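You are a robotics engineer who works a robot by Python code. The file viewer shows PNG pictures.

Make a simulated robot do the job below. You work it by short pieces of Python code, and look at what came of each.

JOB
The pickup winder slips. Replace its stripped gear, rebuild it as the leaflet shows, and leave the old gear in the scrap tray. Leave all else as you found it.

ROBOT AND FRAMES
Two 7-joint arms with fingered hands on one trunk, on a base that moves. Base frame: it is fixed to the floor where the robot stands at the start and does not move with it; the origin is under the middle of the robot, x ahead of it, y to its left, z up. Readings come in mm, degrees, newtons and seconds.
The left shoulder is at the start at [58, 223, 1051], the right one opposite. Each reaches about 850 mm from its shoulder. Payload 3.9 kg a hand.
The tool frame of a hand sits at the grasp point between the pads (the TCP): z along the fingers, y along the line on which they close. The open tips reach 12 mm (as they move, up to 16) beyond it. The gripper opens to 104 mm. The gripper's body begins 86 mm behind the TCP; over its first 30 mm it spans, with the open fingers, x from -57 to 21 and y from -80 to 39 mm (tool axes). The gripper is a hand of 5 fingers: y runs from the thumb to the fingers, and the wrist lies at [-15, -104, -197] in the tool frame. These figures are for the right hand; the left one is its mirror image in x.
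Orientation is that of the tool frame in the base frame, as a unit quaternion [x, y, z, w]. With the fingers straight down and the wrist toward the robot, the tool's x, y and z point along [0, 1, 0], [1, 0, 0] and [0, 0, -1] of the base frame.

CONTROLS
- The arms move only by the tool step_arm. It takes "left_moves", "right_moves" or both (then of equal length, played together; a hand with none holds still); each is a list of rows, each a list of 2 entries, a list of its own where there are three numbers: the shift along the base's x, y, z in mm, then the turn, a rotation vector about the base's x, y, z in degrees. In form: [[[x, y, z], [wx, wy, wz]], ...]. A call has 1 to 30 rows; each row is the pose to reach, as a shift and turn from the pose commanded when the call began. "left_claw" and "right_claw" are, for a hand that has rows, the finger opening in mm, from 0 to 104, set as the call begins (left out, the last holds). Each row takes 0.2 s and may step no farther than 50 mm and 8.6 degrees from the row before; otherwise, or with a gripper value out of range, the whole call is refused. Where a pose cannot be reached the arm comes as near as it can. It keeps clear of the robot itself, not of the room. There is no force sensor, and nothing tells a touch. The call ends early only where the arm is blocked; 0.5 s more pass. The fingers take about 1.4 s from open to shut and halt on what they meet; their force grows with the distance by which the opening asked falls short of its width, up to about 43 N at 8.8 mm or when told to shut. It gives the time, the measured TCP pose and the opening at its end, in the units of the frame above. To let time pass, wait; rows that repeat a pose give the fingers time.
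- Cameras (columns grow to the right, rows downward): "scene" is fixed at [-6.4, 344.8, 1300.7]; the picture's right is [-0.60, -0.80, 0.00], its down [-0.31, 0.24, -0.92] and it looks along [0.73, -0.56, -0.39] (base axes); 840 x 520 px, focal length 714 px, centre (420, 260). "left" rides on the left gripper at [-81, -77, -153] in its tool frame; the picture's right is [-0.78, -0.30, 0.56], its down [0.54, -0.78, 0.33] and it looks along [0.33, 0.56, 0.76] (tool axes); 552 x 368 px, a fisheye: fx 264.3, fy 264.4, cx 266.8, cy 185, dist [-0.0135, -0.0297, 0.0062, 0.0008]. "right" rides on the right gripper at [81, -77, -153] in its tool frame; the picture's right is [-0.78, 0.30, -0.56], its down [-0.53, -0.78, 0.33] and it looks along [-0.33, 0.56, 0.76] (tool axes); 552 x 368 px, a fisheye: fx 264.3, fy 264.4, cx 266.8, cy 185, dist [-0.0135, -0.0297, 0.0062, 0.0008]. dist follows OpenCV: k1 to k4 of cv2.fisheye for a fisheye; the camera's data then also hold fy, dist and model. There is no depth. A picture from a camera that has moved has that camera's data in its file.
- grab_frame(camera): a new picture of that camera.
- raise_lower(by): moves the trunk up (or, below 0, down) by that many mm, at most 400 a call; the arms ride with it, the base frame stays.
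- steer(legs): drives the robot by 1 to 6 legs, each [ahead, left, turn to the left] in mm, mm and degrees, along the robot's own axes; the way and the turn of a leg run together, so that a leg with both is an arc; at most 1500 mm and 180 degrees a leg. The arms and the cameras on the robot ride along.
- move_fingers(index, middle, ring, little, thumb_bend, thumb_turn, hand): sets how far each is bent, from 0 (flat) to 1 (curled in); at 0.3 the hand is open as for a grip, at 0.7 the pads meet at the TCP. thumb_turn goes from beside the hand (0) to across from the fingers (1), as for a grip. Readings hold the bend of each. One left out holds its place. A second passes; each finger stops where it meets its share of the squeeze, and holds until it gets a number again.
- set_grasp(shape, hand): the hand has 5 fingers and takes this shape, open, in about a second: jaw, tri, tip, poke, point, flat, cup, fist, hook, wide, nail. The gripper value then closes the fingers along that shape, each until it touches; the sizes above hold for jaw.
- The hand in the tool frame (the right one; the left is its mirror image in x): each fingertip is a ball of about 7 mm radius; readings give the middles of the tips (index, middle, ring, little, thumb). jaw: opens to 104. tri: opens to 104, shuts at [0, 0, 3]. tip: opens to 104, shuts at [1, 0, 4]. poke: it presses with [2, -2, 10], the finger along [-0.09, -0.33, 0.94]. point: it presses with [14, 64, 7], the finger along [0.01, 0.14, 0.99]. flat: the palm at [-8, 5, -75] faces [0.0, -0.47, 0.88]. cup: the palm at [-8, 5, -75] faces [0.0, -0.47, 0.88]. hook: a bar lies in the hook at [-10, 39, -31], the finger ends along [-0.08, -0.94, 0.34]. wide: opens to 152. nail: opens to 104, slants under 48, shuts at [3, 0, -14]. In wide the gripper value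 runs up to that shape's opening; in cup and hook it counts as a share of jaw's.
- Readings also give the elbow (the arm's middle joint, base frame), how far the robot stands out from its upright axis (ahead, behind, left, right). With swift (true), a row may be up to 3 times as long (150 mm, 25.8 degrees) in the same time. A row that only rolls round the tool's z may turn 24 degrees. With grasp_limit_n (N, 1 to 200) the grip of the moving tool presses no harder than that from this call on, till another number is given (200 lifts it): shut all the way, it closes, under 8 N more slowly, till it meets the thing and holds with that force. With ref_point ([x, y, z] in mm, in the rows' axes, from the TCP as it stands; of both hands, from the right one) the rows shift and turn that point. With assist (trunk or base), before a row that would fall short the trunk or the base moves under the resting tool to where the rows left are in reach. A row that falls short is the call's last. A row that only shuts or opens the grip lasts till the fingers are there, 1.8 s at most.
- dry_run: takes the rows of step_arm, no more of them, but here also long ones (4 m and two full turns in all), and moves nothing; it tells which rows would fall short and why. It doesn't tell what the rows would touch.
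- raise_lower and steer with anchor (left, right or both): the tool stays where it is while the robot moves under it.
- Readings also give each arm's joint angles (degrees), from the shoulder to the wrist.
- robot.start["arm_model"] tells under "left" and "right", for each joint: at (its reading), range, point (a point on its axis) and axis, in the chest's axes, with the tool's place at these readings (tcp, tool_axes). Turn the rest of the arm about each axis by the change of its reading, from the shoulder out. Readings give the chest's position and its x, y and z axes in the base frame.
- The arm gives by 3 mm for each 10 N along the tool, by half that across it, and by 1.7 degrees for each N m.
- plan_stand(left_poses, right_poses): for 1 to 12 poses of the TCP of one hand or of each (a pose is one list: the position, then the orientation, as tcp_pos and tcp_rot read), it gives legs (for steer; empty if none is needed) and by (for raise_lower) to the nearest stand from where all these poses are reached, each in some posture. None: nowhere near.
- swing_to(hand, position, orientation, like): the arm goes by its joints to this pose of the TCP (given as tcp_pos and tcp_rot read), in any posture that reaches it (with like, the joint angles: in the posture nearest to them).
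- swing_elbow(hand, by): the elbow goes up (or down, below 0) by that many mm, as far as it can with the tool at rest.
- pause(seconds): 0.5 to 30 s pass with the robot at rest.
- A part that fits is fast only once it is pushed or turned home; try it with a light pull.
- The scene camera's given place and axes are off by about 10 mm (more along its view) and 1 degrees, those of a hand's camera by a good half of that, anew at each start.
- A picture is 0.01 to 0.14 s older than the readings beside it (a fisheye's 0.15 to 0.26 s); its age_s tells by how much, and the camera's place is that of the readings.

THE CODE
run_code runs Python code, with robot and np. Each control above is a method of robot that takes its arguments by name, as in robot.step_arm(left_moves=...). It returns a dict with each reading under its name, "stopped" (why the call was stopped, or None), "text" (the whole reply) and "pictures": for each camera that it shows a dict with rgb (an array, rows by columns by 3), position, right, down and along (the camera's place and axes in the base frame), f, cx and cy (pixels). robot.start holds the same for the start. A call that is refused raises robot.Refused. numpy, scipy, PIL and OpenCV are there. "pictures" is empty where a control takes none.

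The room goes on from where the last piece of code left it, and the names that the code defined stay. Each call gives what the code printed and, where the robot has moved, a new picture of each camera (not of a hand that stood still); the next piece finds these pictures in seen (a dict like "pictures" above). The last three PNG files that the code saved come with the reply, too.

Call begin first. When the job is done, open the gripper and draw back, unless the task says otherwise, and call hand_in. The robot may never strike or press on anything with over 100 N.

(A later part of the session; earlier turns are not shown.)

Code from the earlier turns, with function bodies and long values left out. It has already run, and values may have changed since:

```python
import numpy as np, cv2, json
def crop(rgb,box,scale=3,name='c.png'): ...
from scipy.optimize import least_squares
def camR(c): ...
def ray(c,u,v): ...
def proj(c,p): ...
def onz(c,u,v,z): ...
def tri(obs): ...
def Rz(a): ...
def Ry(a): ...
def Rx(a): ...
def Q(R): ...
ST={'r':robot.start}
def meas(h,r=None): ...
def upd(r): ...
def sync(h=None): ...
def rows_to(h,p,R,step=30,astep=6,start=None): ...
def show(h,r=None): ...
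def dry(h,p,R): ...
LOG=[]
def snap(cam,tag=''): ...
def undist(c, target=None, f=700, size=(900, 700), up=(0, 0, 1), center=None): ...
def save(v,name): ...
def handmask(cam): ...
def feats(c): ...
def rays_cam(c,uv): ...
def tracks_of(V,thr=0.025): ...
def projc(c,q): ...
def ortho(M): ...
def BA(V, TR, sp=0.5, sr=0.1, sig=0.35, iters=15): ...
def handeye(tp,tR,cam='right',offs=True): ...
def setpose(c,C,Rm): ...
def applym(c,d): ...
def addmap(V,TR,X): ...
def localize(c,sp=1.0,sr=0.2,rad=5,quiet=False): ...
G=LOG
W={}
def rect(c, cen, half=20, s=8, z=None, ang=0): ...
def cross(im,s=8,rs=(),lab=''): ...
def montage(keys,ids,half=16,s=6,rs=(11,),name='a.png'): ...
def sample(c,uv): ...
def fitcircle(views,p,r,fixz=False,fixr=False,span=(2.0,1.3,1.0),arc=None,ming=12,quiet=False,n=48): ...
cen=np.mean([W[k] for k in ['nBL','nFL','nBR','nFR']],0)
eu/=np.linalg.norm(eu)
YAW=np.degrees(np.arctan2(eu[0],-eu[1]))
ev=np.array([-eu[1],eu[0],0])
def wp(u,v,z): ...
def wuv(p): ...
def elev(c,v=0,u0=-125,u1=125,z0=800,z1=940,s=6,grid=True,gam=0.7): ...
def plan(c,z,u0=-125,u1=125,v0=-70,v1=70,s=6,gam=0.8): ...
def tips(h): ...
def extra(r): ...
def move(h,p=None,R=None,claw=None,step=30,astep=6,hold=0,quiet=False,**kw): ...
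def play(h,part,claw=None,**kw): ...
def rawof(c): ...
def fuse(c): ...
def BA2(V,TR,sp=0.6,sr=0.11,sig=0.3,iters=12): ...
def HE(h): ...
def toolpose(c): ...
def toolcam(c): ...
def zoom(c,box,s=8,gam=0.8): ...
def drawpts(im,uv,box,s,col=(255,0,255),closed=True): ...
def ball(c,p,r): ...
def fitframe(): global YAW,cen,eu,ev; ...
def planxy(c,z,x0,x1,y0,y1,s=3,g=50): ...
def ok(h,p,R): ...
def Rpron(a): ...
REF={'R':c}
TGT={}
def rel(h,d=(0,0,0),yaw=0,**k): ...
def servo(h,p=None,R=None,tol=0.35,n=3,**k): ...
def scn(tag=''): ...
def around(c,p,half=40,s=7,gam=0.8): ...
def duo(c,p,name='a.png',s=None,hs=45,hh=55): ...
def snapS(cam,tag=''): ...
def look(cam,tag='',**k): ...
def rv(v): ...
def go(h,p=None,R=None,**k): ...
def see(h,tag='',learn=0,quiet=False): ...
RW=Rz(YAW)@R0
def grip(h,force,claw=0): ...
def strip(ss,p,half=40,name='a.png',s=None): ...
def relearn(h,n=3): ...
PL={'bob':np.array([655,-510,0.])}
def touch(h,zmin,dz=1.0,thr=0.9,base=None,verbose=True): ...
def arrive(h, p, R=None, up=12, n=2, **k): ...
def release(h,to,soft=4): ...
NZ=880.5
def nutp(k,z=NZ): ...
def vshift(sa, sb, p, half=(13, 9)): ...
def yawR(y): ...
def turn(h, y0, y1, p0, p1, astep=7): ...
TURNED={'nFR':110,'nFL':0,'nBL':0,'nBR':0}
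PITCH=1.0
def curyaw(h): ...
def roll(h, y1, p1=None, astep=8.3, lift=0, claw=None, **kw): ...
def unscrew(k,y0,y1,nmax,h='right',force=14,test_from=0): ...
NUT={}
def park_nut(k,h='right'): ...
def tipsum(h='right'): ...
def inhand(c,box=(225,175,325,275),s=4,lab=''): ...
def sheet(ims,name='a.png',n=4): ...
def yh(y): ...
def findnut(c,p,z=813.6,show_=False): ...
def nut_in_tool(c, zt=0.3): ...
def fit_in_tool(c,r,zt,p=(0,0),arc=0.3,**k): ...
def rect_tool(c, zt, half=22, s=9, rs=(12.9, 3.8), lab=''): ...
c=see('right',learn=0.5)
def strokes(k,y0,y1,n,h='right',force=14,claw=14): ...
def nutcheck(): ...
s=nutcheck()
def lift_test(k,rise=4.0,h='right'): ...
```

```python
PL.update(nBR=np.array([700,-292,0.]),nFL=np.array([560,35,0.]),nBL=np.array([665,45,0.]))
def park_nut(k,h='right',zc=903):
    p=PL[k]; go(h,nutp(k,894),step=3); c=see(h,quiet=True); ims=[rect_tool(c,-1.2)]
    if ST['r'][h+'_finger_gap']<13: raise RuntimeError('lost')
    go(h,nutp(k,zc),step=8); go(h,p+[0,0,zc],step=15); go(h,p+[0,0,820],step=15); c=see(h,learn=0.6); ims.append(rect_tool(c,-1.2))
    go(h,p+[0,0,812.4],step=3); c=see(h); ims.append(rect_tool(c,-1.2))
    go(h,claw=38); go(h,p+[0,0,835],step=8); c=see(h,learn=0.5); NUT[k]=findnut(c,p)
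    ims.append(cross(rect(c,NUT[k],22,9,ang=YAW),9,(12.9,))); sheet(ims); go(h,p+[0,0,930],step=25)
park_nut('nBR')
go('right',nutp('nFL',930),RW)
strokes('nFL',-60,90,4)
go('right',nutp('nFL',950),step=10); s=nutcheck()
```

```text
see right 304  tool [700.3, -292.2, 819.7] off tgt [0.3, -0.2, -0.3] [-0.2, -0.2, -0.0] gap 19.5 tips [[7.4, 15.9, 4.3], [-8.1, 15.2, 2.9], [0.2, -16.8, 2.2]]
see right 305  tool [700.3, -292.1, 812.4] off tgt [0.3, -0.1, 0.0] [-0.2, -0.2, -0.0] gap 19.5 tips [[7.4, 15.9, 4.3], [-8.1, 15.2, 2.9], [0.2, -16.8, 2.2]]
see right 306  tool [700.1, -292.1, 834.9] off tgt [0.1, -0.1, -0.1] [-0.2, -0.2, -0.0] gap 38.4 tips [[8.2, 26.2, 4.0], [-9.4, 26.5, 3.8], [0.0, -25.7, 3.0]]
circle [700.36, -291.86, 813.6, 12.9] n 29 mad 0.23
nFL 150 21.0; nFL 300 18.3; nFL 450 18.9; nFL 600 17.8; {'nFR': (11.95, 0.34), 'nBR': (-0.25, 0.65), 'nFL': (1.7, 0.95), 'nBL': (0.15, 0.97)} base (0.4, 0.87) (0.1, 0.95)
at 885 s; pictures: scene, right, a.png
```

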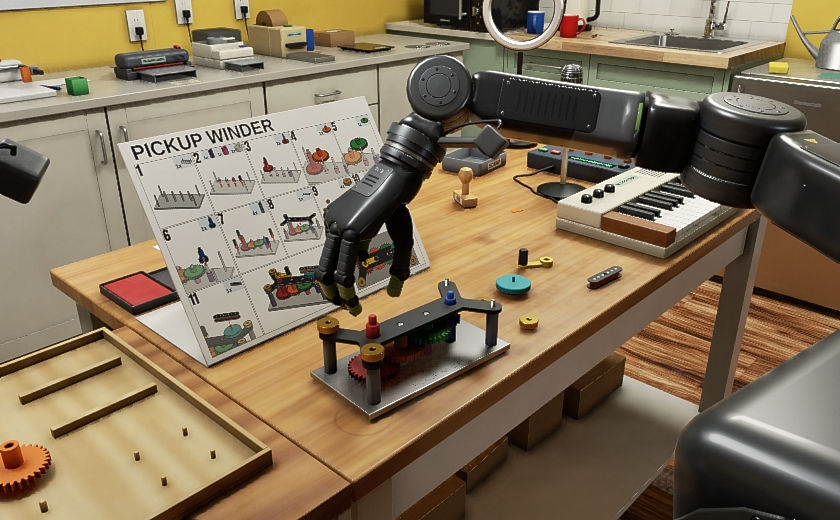

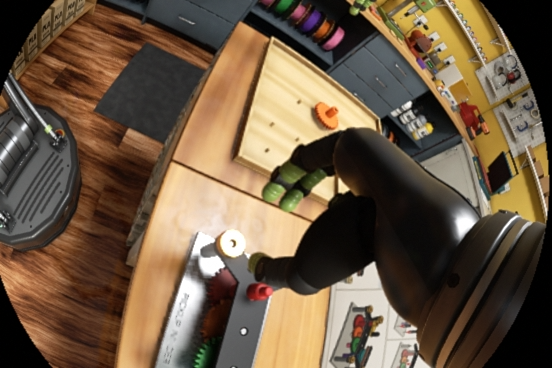

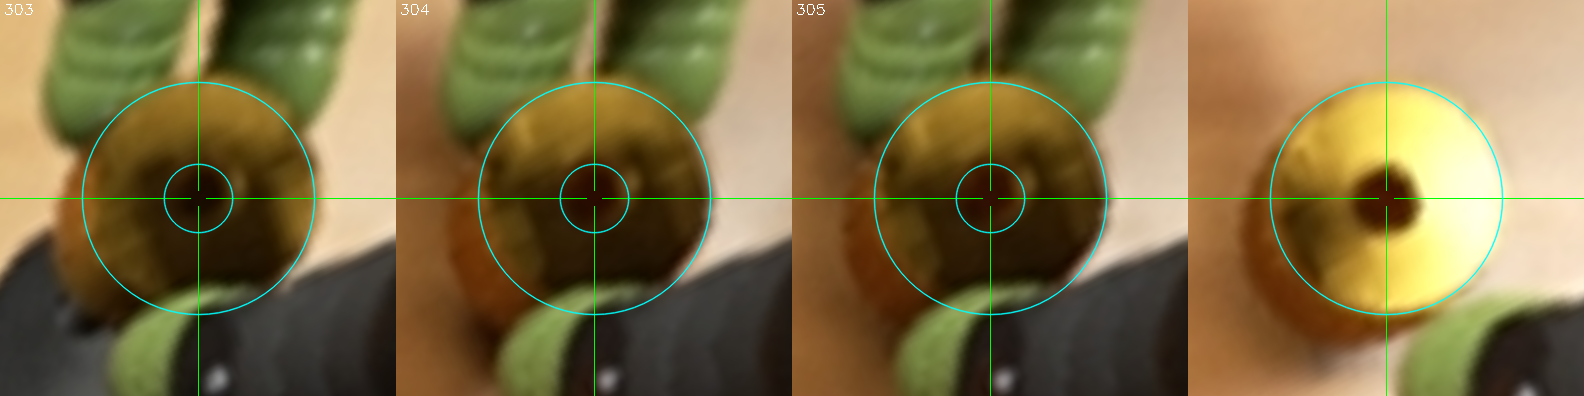

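```python
cen0,eu0,ev0,YAW0=cen.copy(),eu.copy(),ev.copy(),YAW; W0={k:v.copy() for k,v in W.items()}
def wp0(u,v,z): return np.array([cen0[0],cen0[1],0])+eu0*u+ev0*v+[0,0,z]
def xyshift(sa,sb,p,half=(9,7),x0=(0,0)):
    u,v=proj(sa,p); U,Vv=np.meshgrid(np.arange(-half[0],half[0]+.1,0.5),np.arange(-half[1],half[1]+.1,0.5)); uv=np.c_[U.ravel()+u,Vv.ravel()+v]
    A=sample(sa,uv); A=(A-A.mean(0))/A.std()
    def f(d):
        B=sample(sb,uv+proj(sa,p+[d[0],d[1],0])-[u,v]); return ((B-B.mean(0))/B.std()-A).ravel()
    r=least_squares(f,np.array(x0,float)+0.01,diff_step=None,x_scale=1,jac='3-point',loss='soft_l1',f_scale=0.3); return r.x,float(np.sqrt(np.mean(r.fun**2)))
CORN=[(-112,-57,808),(112,-57,808),(-112,55,808),(-97.8,-43,822),(97.8,-43,822),(-97.8,43,822)]
def basecheck(s=None):
    s=s or scn(); out=[xyshift(REF['scene2'],s,wp0(*q)) for q in CORN[:3]]
    print('base shift',[(np.round(d,2).tolist(),round(e,2)) for d,e in out]); return out
basecheck(s)
im=np.asarray(s['rgb']).astype(np.uint8).copy()
for q in CORN[:3]: u,v=proj(s,wp0(*q)); cv2.rectangle(im,(int(u-9),int(v-7)),(int(u+9),int(v+7)),(0,255,0),1)
crop(im,(290,260,530,430),4,'b.png')
strokes('nFL',-60,90,7)
go('right',nutp('nFL',950),step=10); s=nutcheck(); basecheck(s)
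```

```text
base shift [([0.64, 0.71], 0.19), ([0.09, 0.14], 0.22), ([0.64, 0.14], 0.13)]
nFL 750 19.3; nFL 900 17.5; nFL 1050 18.1; nFL 1200 18.6; nFL 1350 20.1; nFL 1500 21.9; nFL 1650 20.0; {'nFR': (11.95, 0.34), 'nBR': (-0.25, 0.65), 'nFL': (3.8, 0.94), 'nBL': (0.15, 0.97)} base (0.3, 0.88) (0.1, 0.95)
base shift [([0.56, 0.69], 0.19), ([0.09, 0.13], 0.23), ([0.58, 0.15], 0.12)]
at 974 s; pictures: scene, b.png
```

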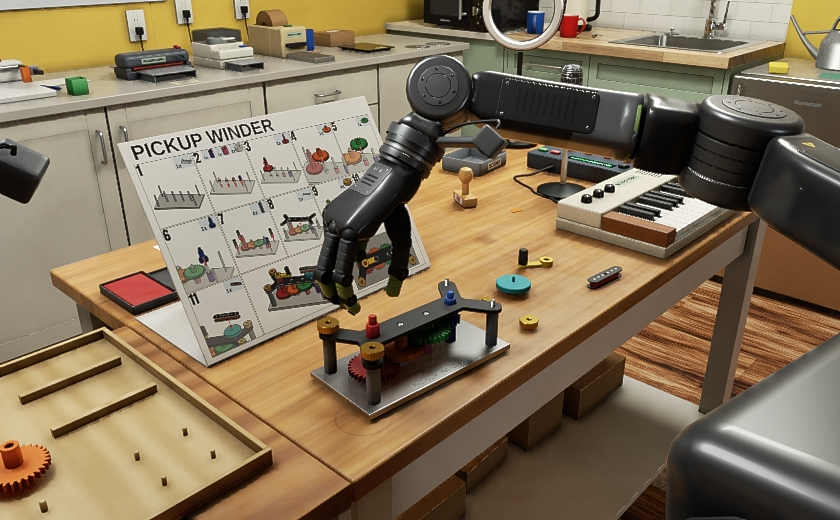

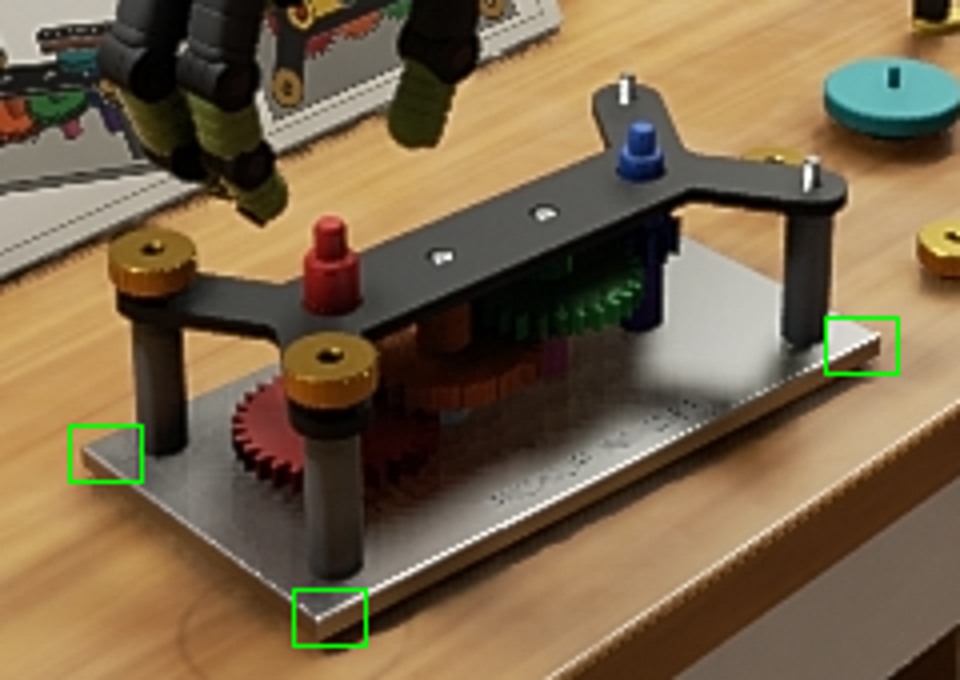

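```python
W['nFL']=W0['nFL']+[0.55,0.45,0]; W['nBL']=W0['nBL']+[0.55,0.2,0]
PL.update(nFL=np.array([625,-362,0.]),nBL=np.array([660,-428,0.]))
if lift_test('nFL'): park_nut('nFL',zc=925)
```

```text
see right 316  tool [585.1, -24.8, 883.2] off tgt [0.0, 0.1, 0.2] [-0.3, -0.2, -0.3] gap 39.2 tips [[8.9, 26.7, 3.3], [-9.0, 26.7, 3.9], [0.4, -27.6, 3.1]]
see right 317  tool [585.2, -24.9, 883.1] off tgt [0.1, -0.0, 0.1] [-0.3, -0.2, -0.3] gap 18.9 tips [[8.9, 15.3, 4.8], [-9.2, 15.2, 3.9], [0.1, -16.8, 3.0]]
[-0.2 -0.3 -1.2 12.9]
see right 318  tool [585.5, -24.8, 884.8] off tgt [0.5, 0.1, -0.2] [-0.3, -0.2, -0.3] gap 18.6 tips [[8.9, 15.3, 4.8], [-9.2, 15.2, 3.9], [0.1, -16.8, 3.0]]
[ 0.1 -0.2 -1.2 12.9]
see right 319  tool [585.2, -24.7, 887.4] off tgt [0.1, 0.2, 0.4] [-0.3, -0.2, -0.3] gap 18.6 tips [[8.9, 15.3, 4.8], [-7.7, 15.4, 4.4], [0.1, -16.8, 3.0]]
[ 0.2 -0.4 -1.2 12.9]
see right 321  tool [623.4, -361.0, 820.5] off tgt [-1.6, 1.0, 0.5] [-0.2, -0.3, -0.3] gap 18.6 tips [[9.6, 15.7, 4.7], [-7.7, 15.4, 4.4], [0.1, -16.8, 3.0]]
see right 322  tool [625.2, -361.8, 813.1] off tgt [0.2, 0.2, 0.7] [-0.2, -0.2, -0.3] gap 18.6 tips [[9.6, 15.7, 4.7], [-7.7, 15.4, 4.4], [0.1, -16.8, 3.0]]
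see right 323  tool [624.3, -362.0, 835.3] off tgt [-0.7, -0.0, 0.3] [-0.1, -0.0, -0.0] gap 38.2 tips [[9.0, 25.8, 4.1], [-7.4, 26.0, 4.1], [0.8, -26.7, 3.2]]
circle [625.25, -361.23, 813.6, 12.9] n 29 mad 0.24
at 1003 s; pictures: scene, right, a.png
```

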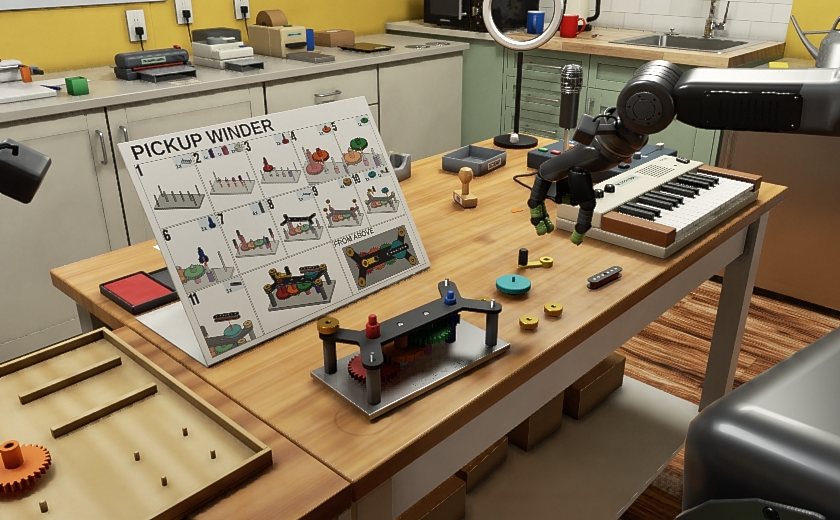

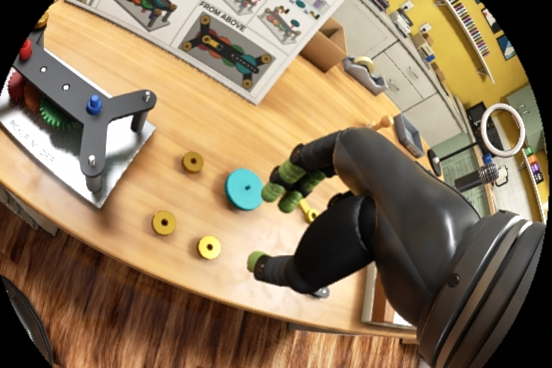

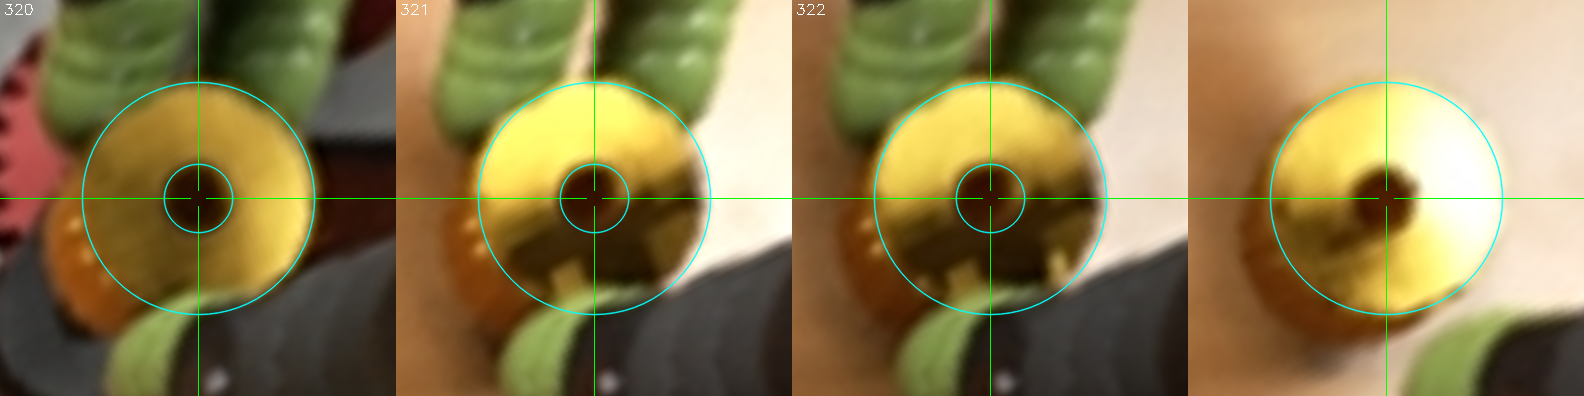

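```python
go('right',nutp('nBL',935),RW)
print([ (y,ok('right',nutp('nBL'),yawR(y))[:12]) for y in (-50,-45,70,75)])
strokes('nBL',-45,70,7)
go('right',nutp('nBL',950),step=10); s=nutcheck(); o=basecheck(s)
```

```text
[(-50, 'every row is'), (-45, 'every row is'), (70, 'every row is'), (75, 'every row is')]
nBL 115 20.5; nBL 230 20.8; nBL 345 20.8; nBL 460 21.2; nBL 575 18.5; nBL 690 19.3; nBL 805 20.4; {'nFR': (11.95, 0.34), 'nBR': (-0.4, 0.65), 'nFL': (0.1, 0.15), 'nBL': (2.3, 0.9)} base (0.35, 0.88) (0.05, 0.94)
base shift [([0.59, 0.7], 0.19), ([0.08, 0.2], 0.24), ([0.6, 0.13], 0.13)]
at 1077 s; pictures: scene, right
```

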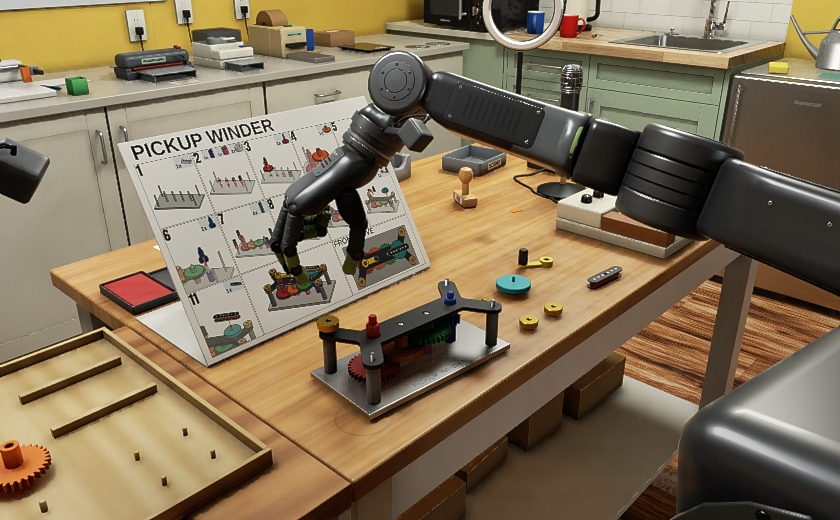

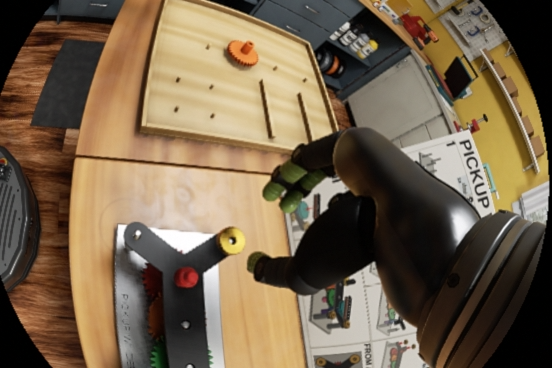

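```python
strokes('nBL',-45,70,7)
go('right',nutp('nBL',950),step=10); s=nutcheck(); o=basecheck(s)
if lift_test('nBL'): park_nut('nBL',zc=925)
```

```text
nBL 920 18.5; nBL 1035 20.5; nBL 1150 20.3; nBL 1265 19.2; nBL 1380 17.3; nBL 1495 20.4; nBL 1610 18.7; {'nFR': (11.95, 0.34), 'nBR': (-0.35, 0.65), 'nFL': (0.1, 0.16), 'nBL': (3.7, 0.84)} base (0.3, 0.88) (0.05, 0.94)
base shift [([0.55, 0.68], 0.19), ([0.08, 0.18], 0.24), ([0.56, 0.15], 0.13)]
see right 334  tool [670.4, -16.9, 883.5] off tgt [-0.1, 0.4, 0.5] [0.4, 0.1, 0.0] gap 39.7 tips [[9.1, 27.2, 4.0], [-8.2, 26.3, 4.1], [-1.3, -28.2, 2.7]]
see right 335  tool [670.4, -17.0, 883.4] off tgt [-0.1, 0.3, 0.4] [0.4, 0.1, 0.0] gap 19.1 tips [[9.3, 14.9, 4.0], [-8.9, 16.8, 4.0], [0.1, -16.6, 3.2]]
[-0.7  0.2 -1.2 12.9]
see right 336  tool [670.3, -17.4, 885.1] off tgt [-0.2, -0.1, 0.1] [0.4, 0.0, 0.0] gap 19.1 tips [[9.3, 14.9, 4.0], [-8.9, 16.8, 4.0], [0.1, -16.6, 3.2]]
[-0.8  0.2 -1.2 12.9]
see right 337  tool [670.0, -17.5, 887.3] off tgt [-0.4, -0.2, 0.3] [0.4, 0.1, 0.0] gap 19.1 tips [[9.3, 14.9, 4.0], [-8.9, 16.8, 4.0], [0.1, -16.6, 3.2]]
[-0.7  0.1 -1.2 12.9]
see right 339  tool [660.2, -426.9, 820.9] off tgt [0.2, 1.1, 0.9] [0.4, 0.0, -0.0] gap 19.1 tips [[9.3, 14.9, 4.0], [-8.9, 16.8, 4.0], [0.1, -16.6, 3.2]]
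see right 340  tool [659.0, -428.0, 812.6] off tgt [-1.0, -0.0, 0.2] [0.1, 0.2, -0.0] gap 19.1 tips [[9.3, 14.9, 4.0], [-8.9, 16.8, 4.0], [0.1, -16.6, 3.2]]
see right 341  tool [659.6, -428.4, 835.4] off tgt [-0.4, -0.4, 0.4] [0.0, 0.3, -0.0] gap 38.6 tips [[8.7, 25.5, 4.4], [-8.8, 26.2, 4.1], [-0.4, -26.5, 2.6]]
circle [659.15, -428.73, 813.6, 12.9] n 29 mad 0.14
at 1178 s; pictures: scene, right, a.png
```

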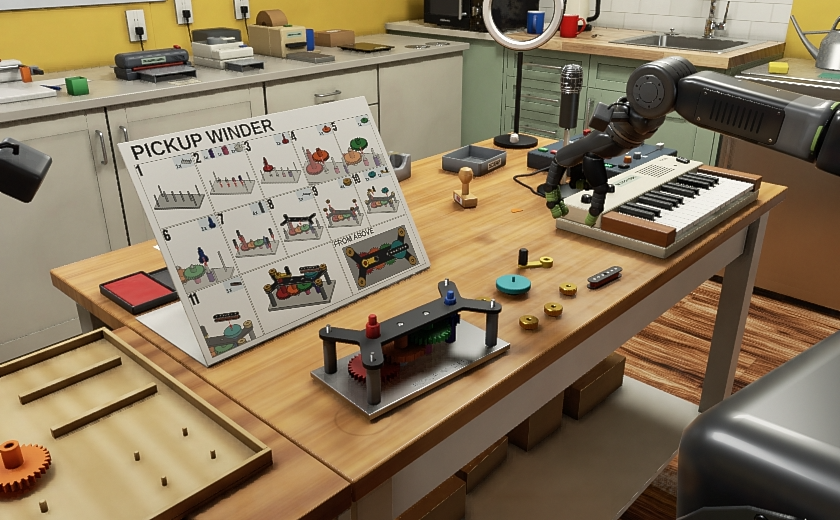

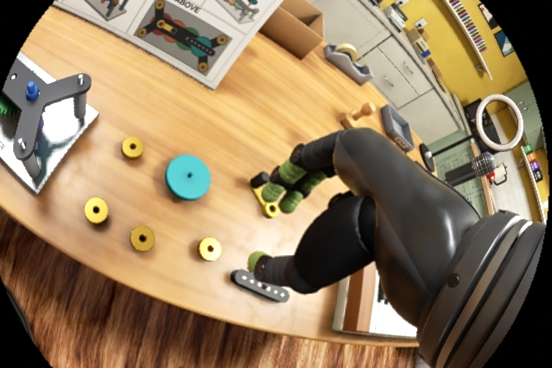

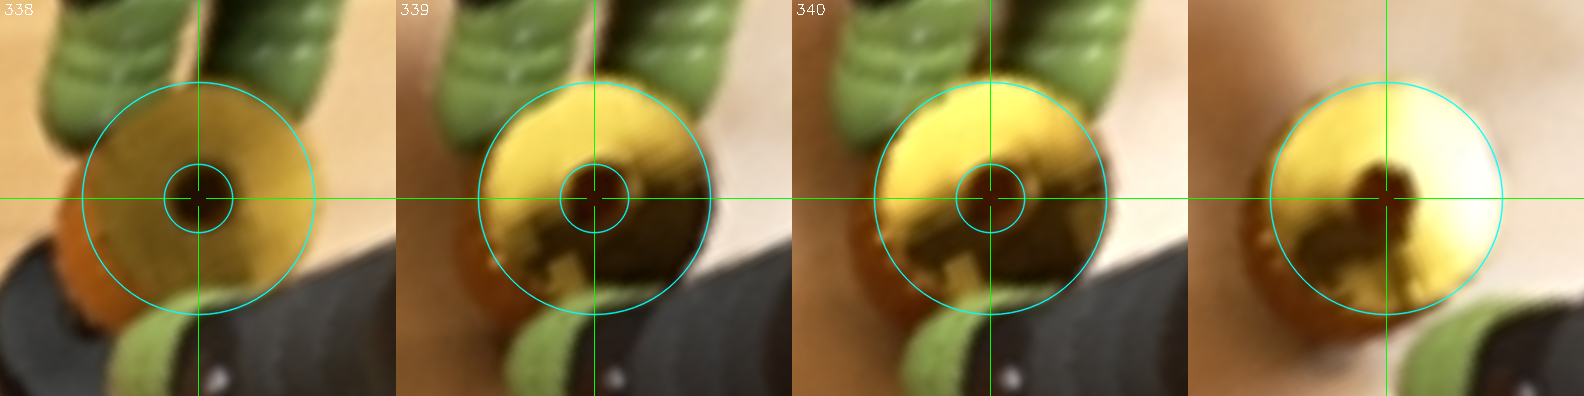

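```python
vs=[]
for p,y in ((wp(60,0,935),YAW),(wp(0,0,935),YAW),(wp(0,20,930),50),(wp(-60,0,935),-30)):
    go('right',p,yawR(y)); vs.append(see('right',quiet=True))
go('right',[610,150,930],yawR(55)); t1=see('right')
go('right',[600,60,930],yawR(10)); t2=see('right')
go('right',wp(0,0,935),RW)
s=scn()
for u in (-21,21):
    x=fitcircle(vs,wp(u,0,867.3),4.2,span=(1.2,0.8)); print(wuv(x[:3]))
save(np.vstack([plan(vs[0],867.3,v0=-60,v1=60,s=5),plan(vs[3],867.3,v0=-60,v1=60,s=5)]),'a.png')
save(np.hstack([planxy(c,824,540,720,80,260,3.5,20) for c in (t2,G[81],s)]),'b.png')
```

```text
see right 346  tool [609.8, 151.0, 928.0] off tgt [-0.2, 1.0, -2.0] [0.1, -0.2, -0.1] gap 38.6 tips [[8.7, 25.5, 4.4], [-8.8, 26.2, 4.1], [-0.4, -26.5, 2.6]]
see right 347  tool [599.8, 59.1, 929.5] off tgt [-0.2, -0.9, -0.5] [0.1, -0.3, 0.3] gap 38.6 tips [[8.7, 25.5, 4.4], [-8.8, 26.2, 4.1], [-0.4, -26.5, 2.6]]
circle [634.7, -97.6, 867.08, 3.13] n 110 mad 0.08
[-21.3   0.5 867.1]
circle [638.74, -140.05, 866.55, 3.02] n 156 mad 0.14
[ 21.4   0.6 866.6]
at 1198 s; pictures: scene, right, a.png, b.png
```

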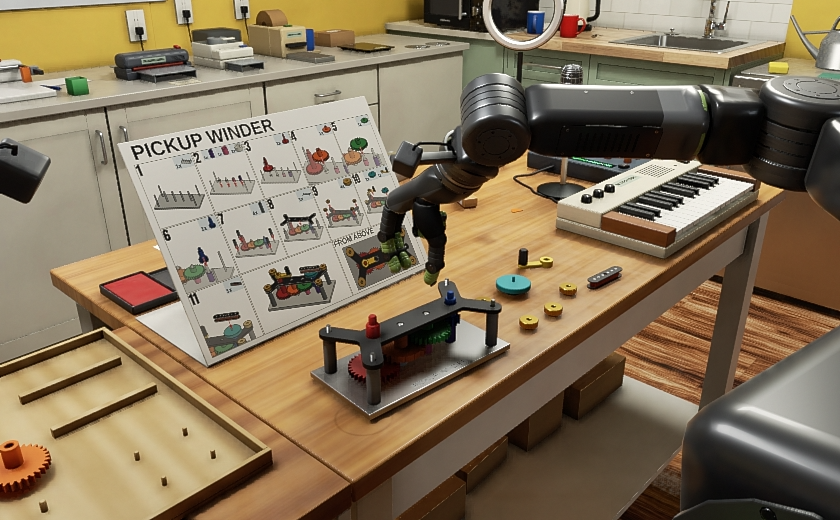

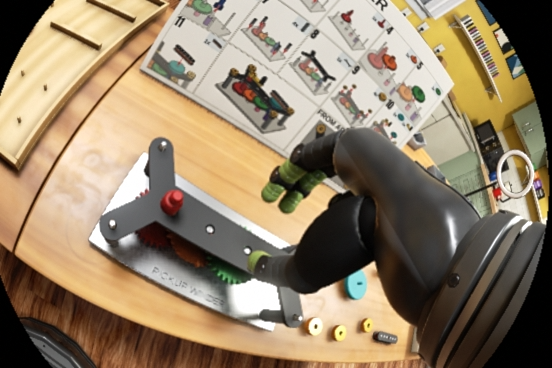

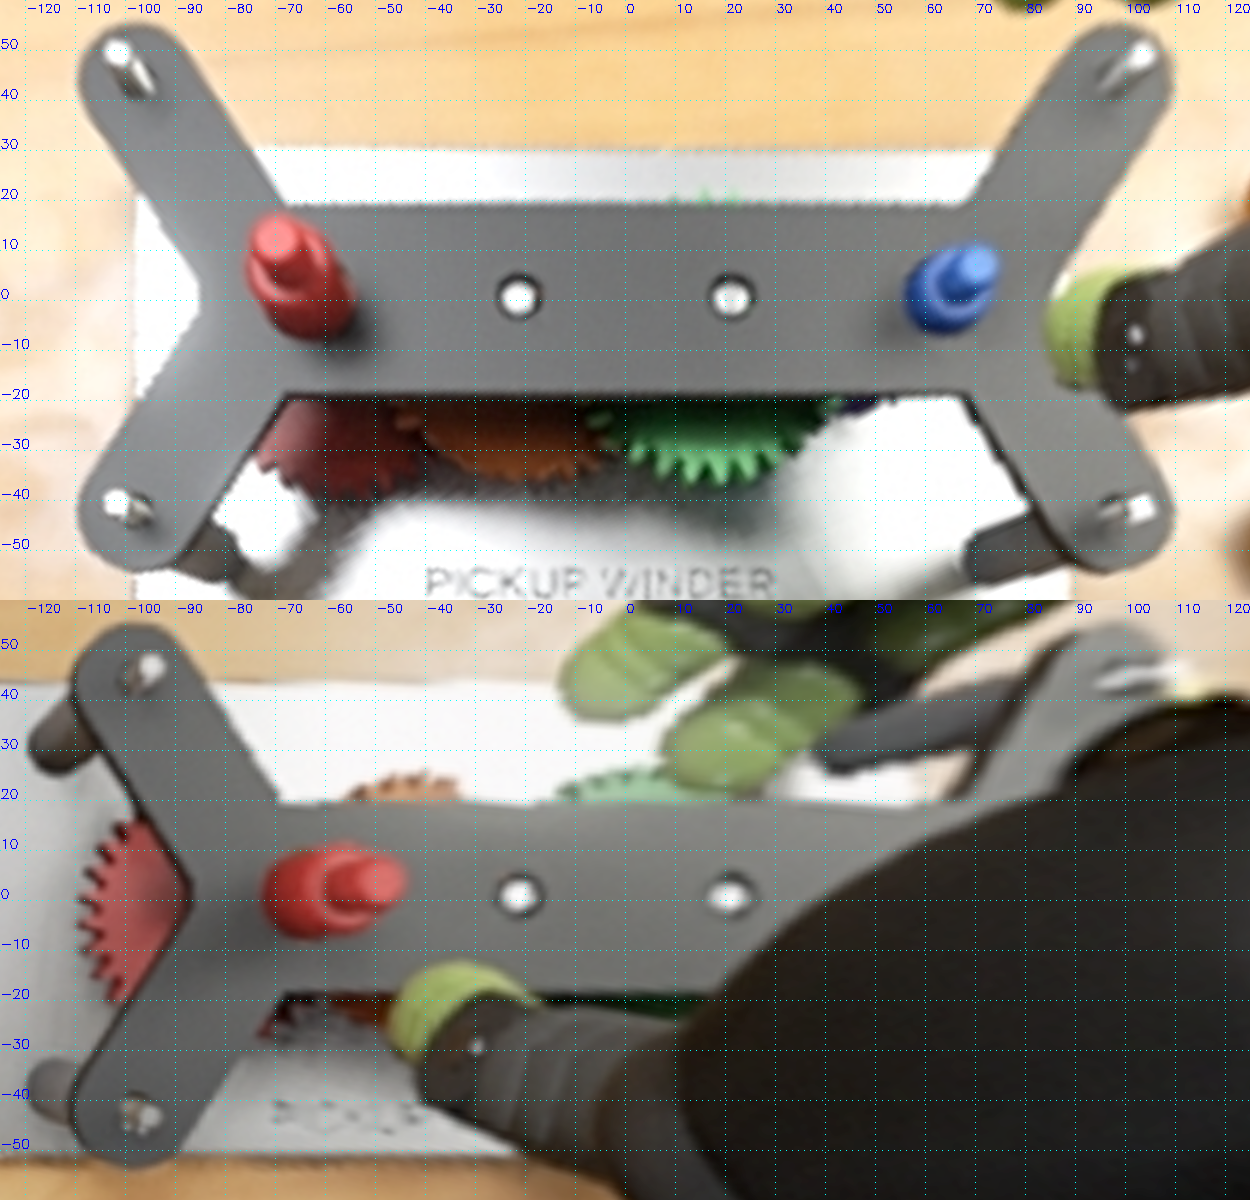

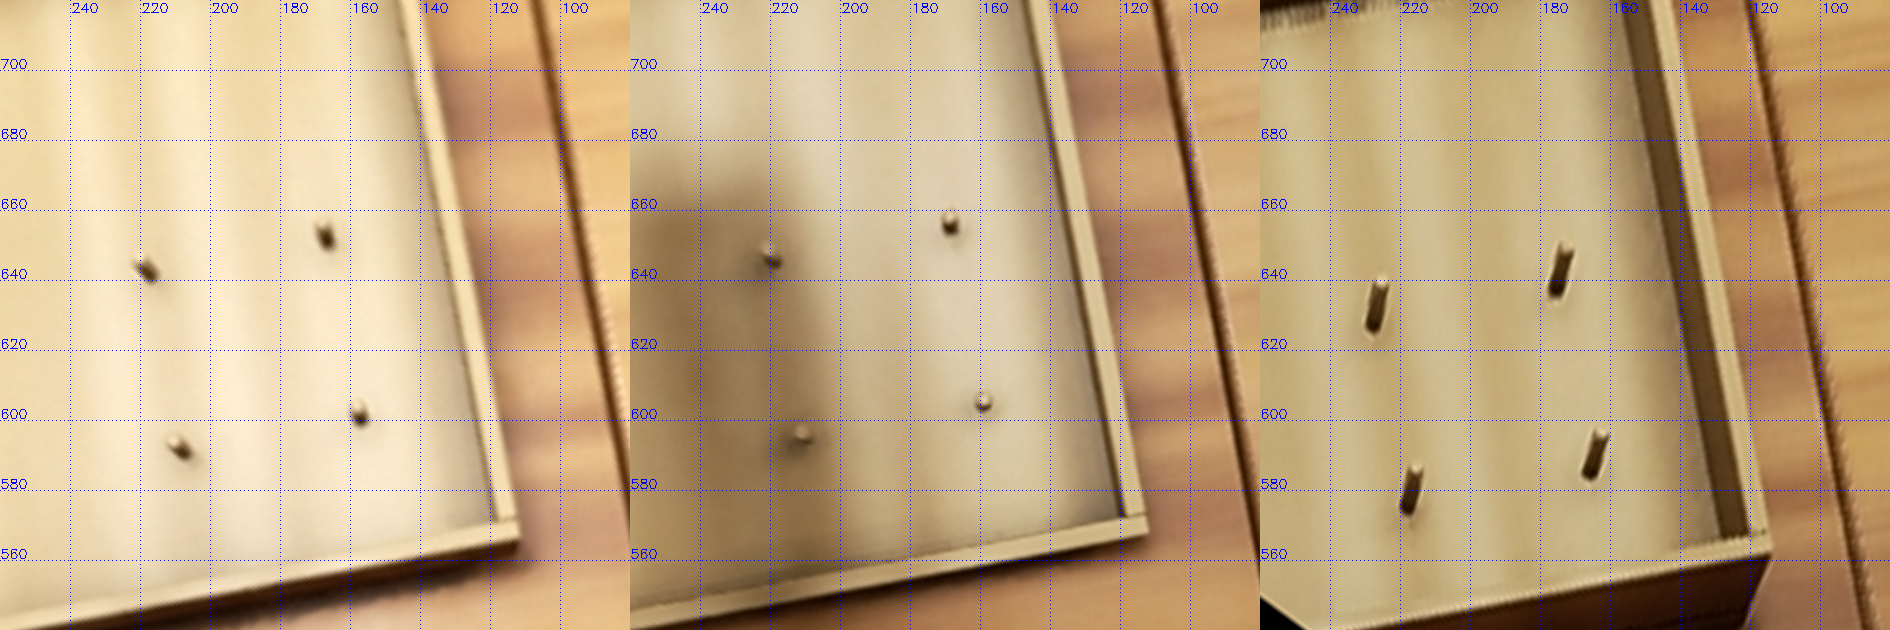

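```python
W['nFR']=W0['nFR']+[0.1,0.4,0]; W['nBR']=W0['nBR']+[0.1,0.2,0]; fitframe(); RW=yawR(YAW)
def tool_plan(c,zt,hx=125,hy=62,s=5,lab=''):
    im=rect(nut_in_tool(c),[0,0,-zt],(hy,hx),s,ang=-90); im=cross(im,s,(),f"{c['id']} {lab}")
    for u in (-97.8,-63.6,-21.3,21.3,63.6,97.8):
        for v in ((-43,43) if abs(u)>90 else (0,)):
            cv2.circle(im,(int((hx+u)*s*16),int((hy-v)*s*16)),int({97:3.5,63:8.5,21:4.5}[int(abs(u))]*s*16),(0,255,255),1,cv2.LINE_AA,4)
    return im
go('right',wp(0,0,920),RW,claw=54)
c=arrive('right',wp(0,0,867.5),up=14)
go('right',claw=42); go('right',claw=28,grasp_limit_n=20); c=see('right','bridge gripped'); REF['bridge']=c; s1=scn(); a=tool_plan(c,0.2)
rel('right',[0,0,3],step=1); c=see('right'); s2=scn()
upd(robot.pause(seconds=5)); c=see('right'); s3=scn(); b=tool_plan(c,0.2)
save(np.vstack([a,b]),'a.png'); save(np.vstack([zoom(x,(300,270,520,380),5) for x in (s1,s3)]),'b.png')
```

```text
len 195.66027325994693 wid 85.85944531222074
[636.52, -118.53, 880.18] 5.131053822270808
see right 351  tool [636.8, -118.7, 867.6] off tgt [0.3, -0.1, 0.1] [-0.0, 0.1, -0.1] gap 52.8 tips [[8.6, 34.3, 4.2], [-8.6, 33.1, 4.0], [-0.3, -35.4, 2.7]]
see right 352 bridge gripped tool [636.9, -118.7, 867.4] off tgt [0.4, -0.2, -0.1] [-0.0, 0.1, -0.1] gap 31.4 tips [[8.4, 22.8, 4.0], [-8.6, 23.2, 4.2], [0.6, -23.7, 2.7]]
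see right 354  tool [637.6, -118.6, 870.1] off tgt [1.0, -0.1, -0.4] [-0.0, 0.1, -0.1] gap 30.7 tips [[9.1, 22.7, 3.6], [-8.1, 23.4, 4.3], [0.6, -23.7, 2.7]]
see right 356  tool [637.5, -118.6, 870.0] off tgt [1.0, -0.1, -0.5] [-0.0, 0.1, -0.1] gap 31.8 tips [[9.1, 22.7, 3.6], [-8.1, 22.8, 3.7], [0.6, -23.7, 2.7]]
at 1213 s; pictures: scene, right, a.png, b.png
```

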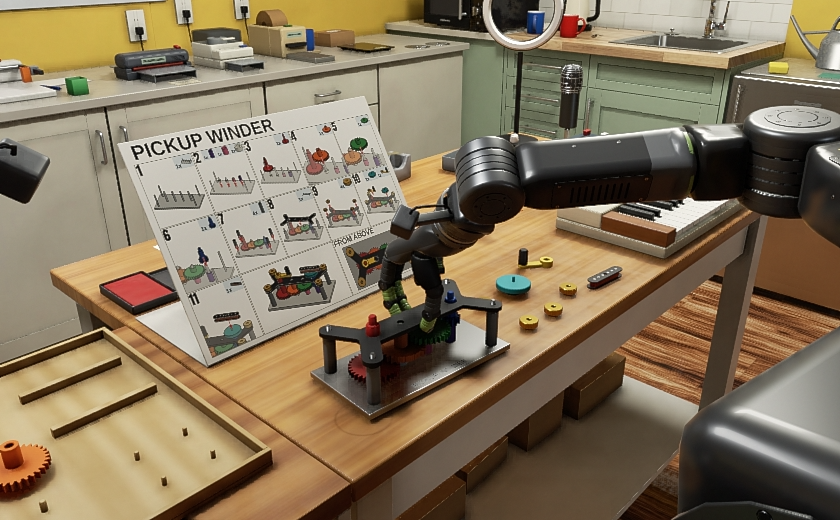

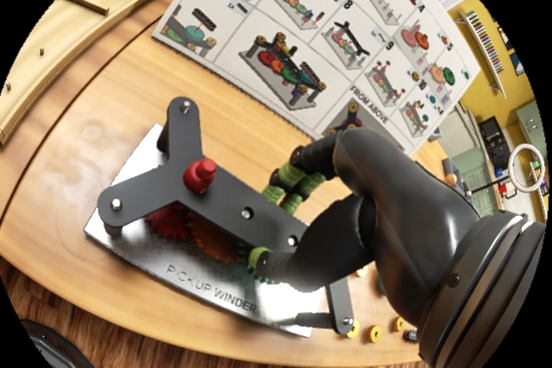

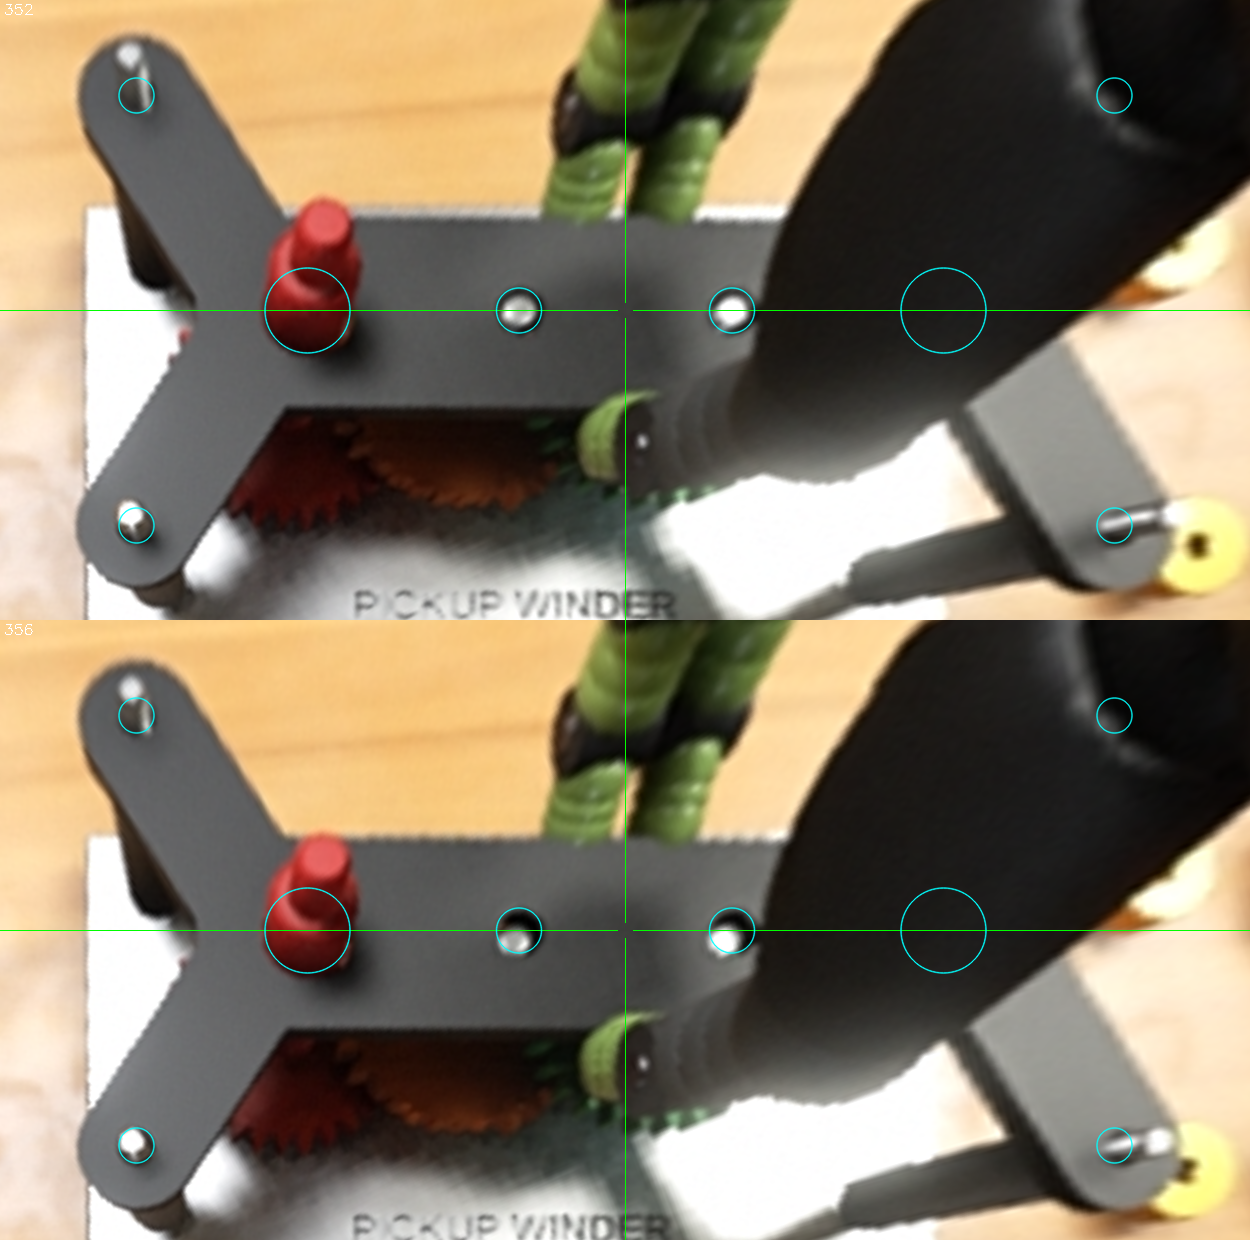

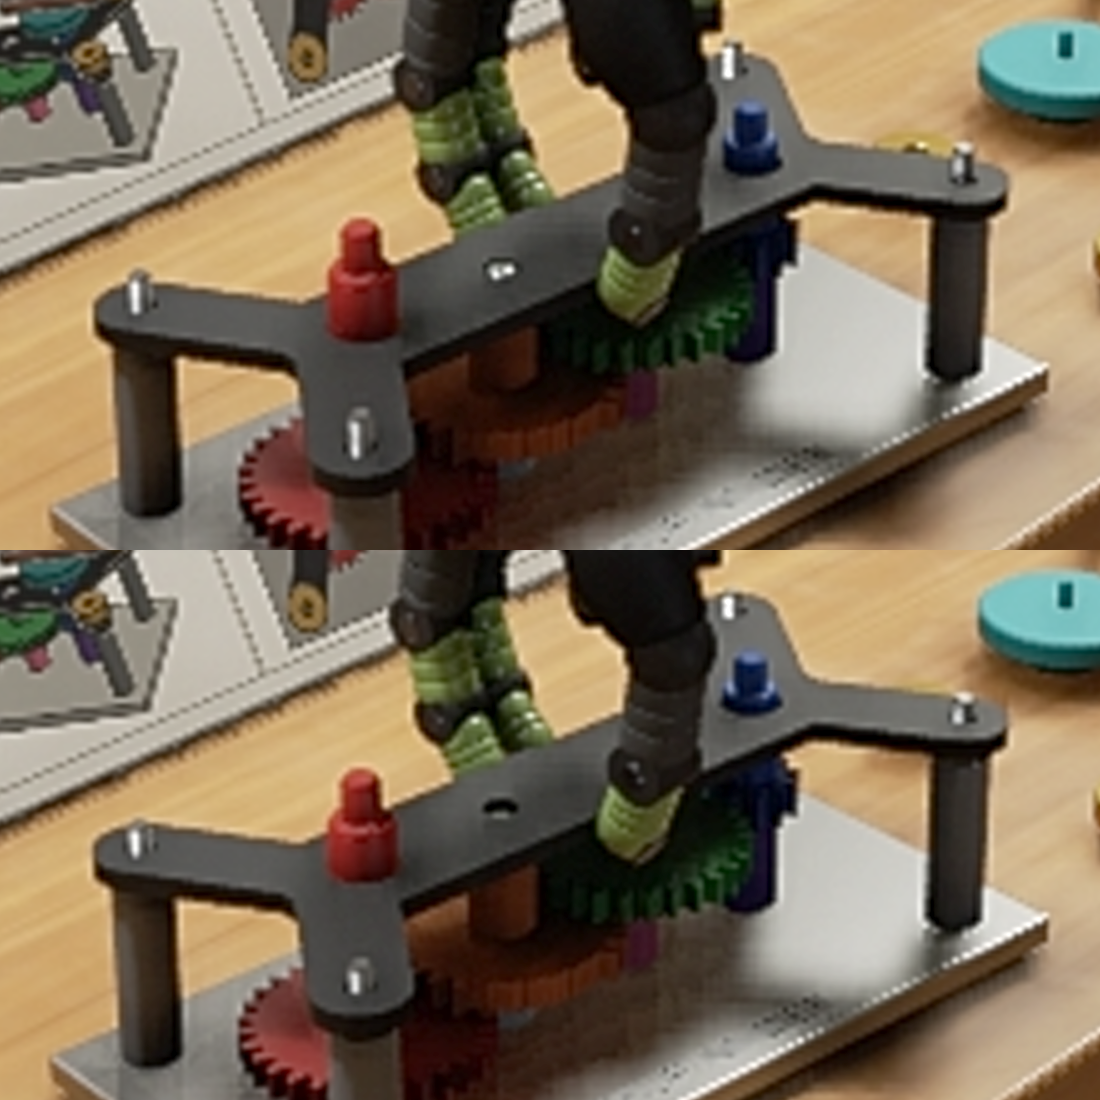

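```python
ss=[];cs=[]
rel('right',[-0.4,0,0])
for d in (6,6,6,8):
    rel('right',[0,0,d],step=1.5); c=see('right'); cs.append(c); ss.append(scn())
    if c['P'][2]-TGT['right'][0][2]<-1.6: break
sheet([zoom(x,(300,255,520,420),4) for x in ss],'b.png',2); save(tool_plan(c,0.2),'a.png')
```

```text
see right 358  tool [636.4, -119.1, 876.1] off tgt [0.3, -0.6, -0.4] [-0.0, 0.1, -0.1] gap 31.9 tips [[9.1, 22.7, 3.6], [-8.1, 22.8, 3.7], [0.6, -23.7, 2.7]]
see right 360  tool [636.2, -118.9, 882.1] off tgt [0.1, -0.3, -0.4] [-0.0, 0.1, -0.1] gap 32.1 tips [[8.5, 23.5, 3.1], [-8.1, 23.4, 3.4], [0.6, -23.7, 2.7]]
see right 362  tool [636.3, -118.6, 888.5] off tgt [0.1, -0.0, -0.0] [-0.0, 0.1, -0.1] gap 32.1 tips [[8.5, 23.5, 3.1], [-8.1, 23.4, 3.4], [0.6, -23.7, 2.7]]
see right 364  tool [635.7, -118.7, 896.1] off tgt [-0.4, -0.2, -0.4] [-0.1, 0.1, -0.1] gap 32.1 tips [[8.5, 23.5, 3.1], [-8.1, 23.4, 3.4], [0.6, -23.7, 2.7]]
at 1221 s; pictures: scene, right, b.png, a.png
```

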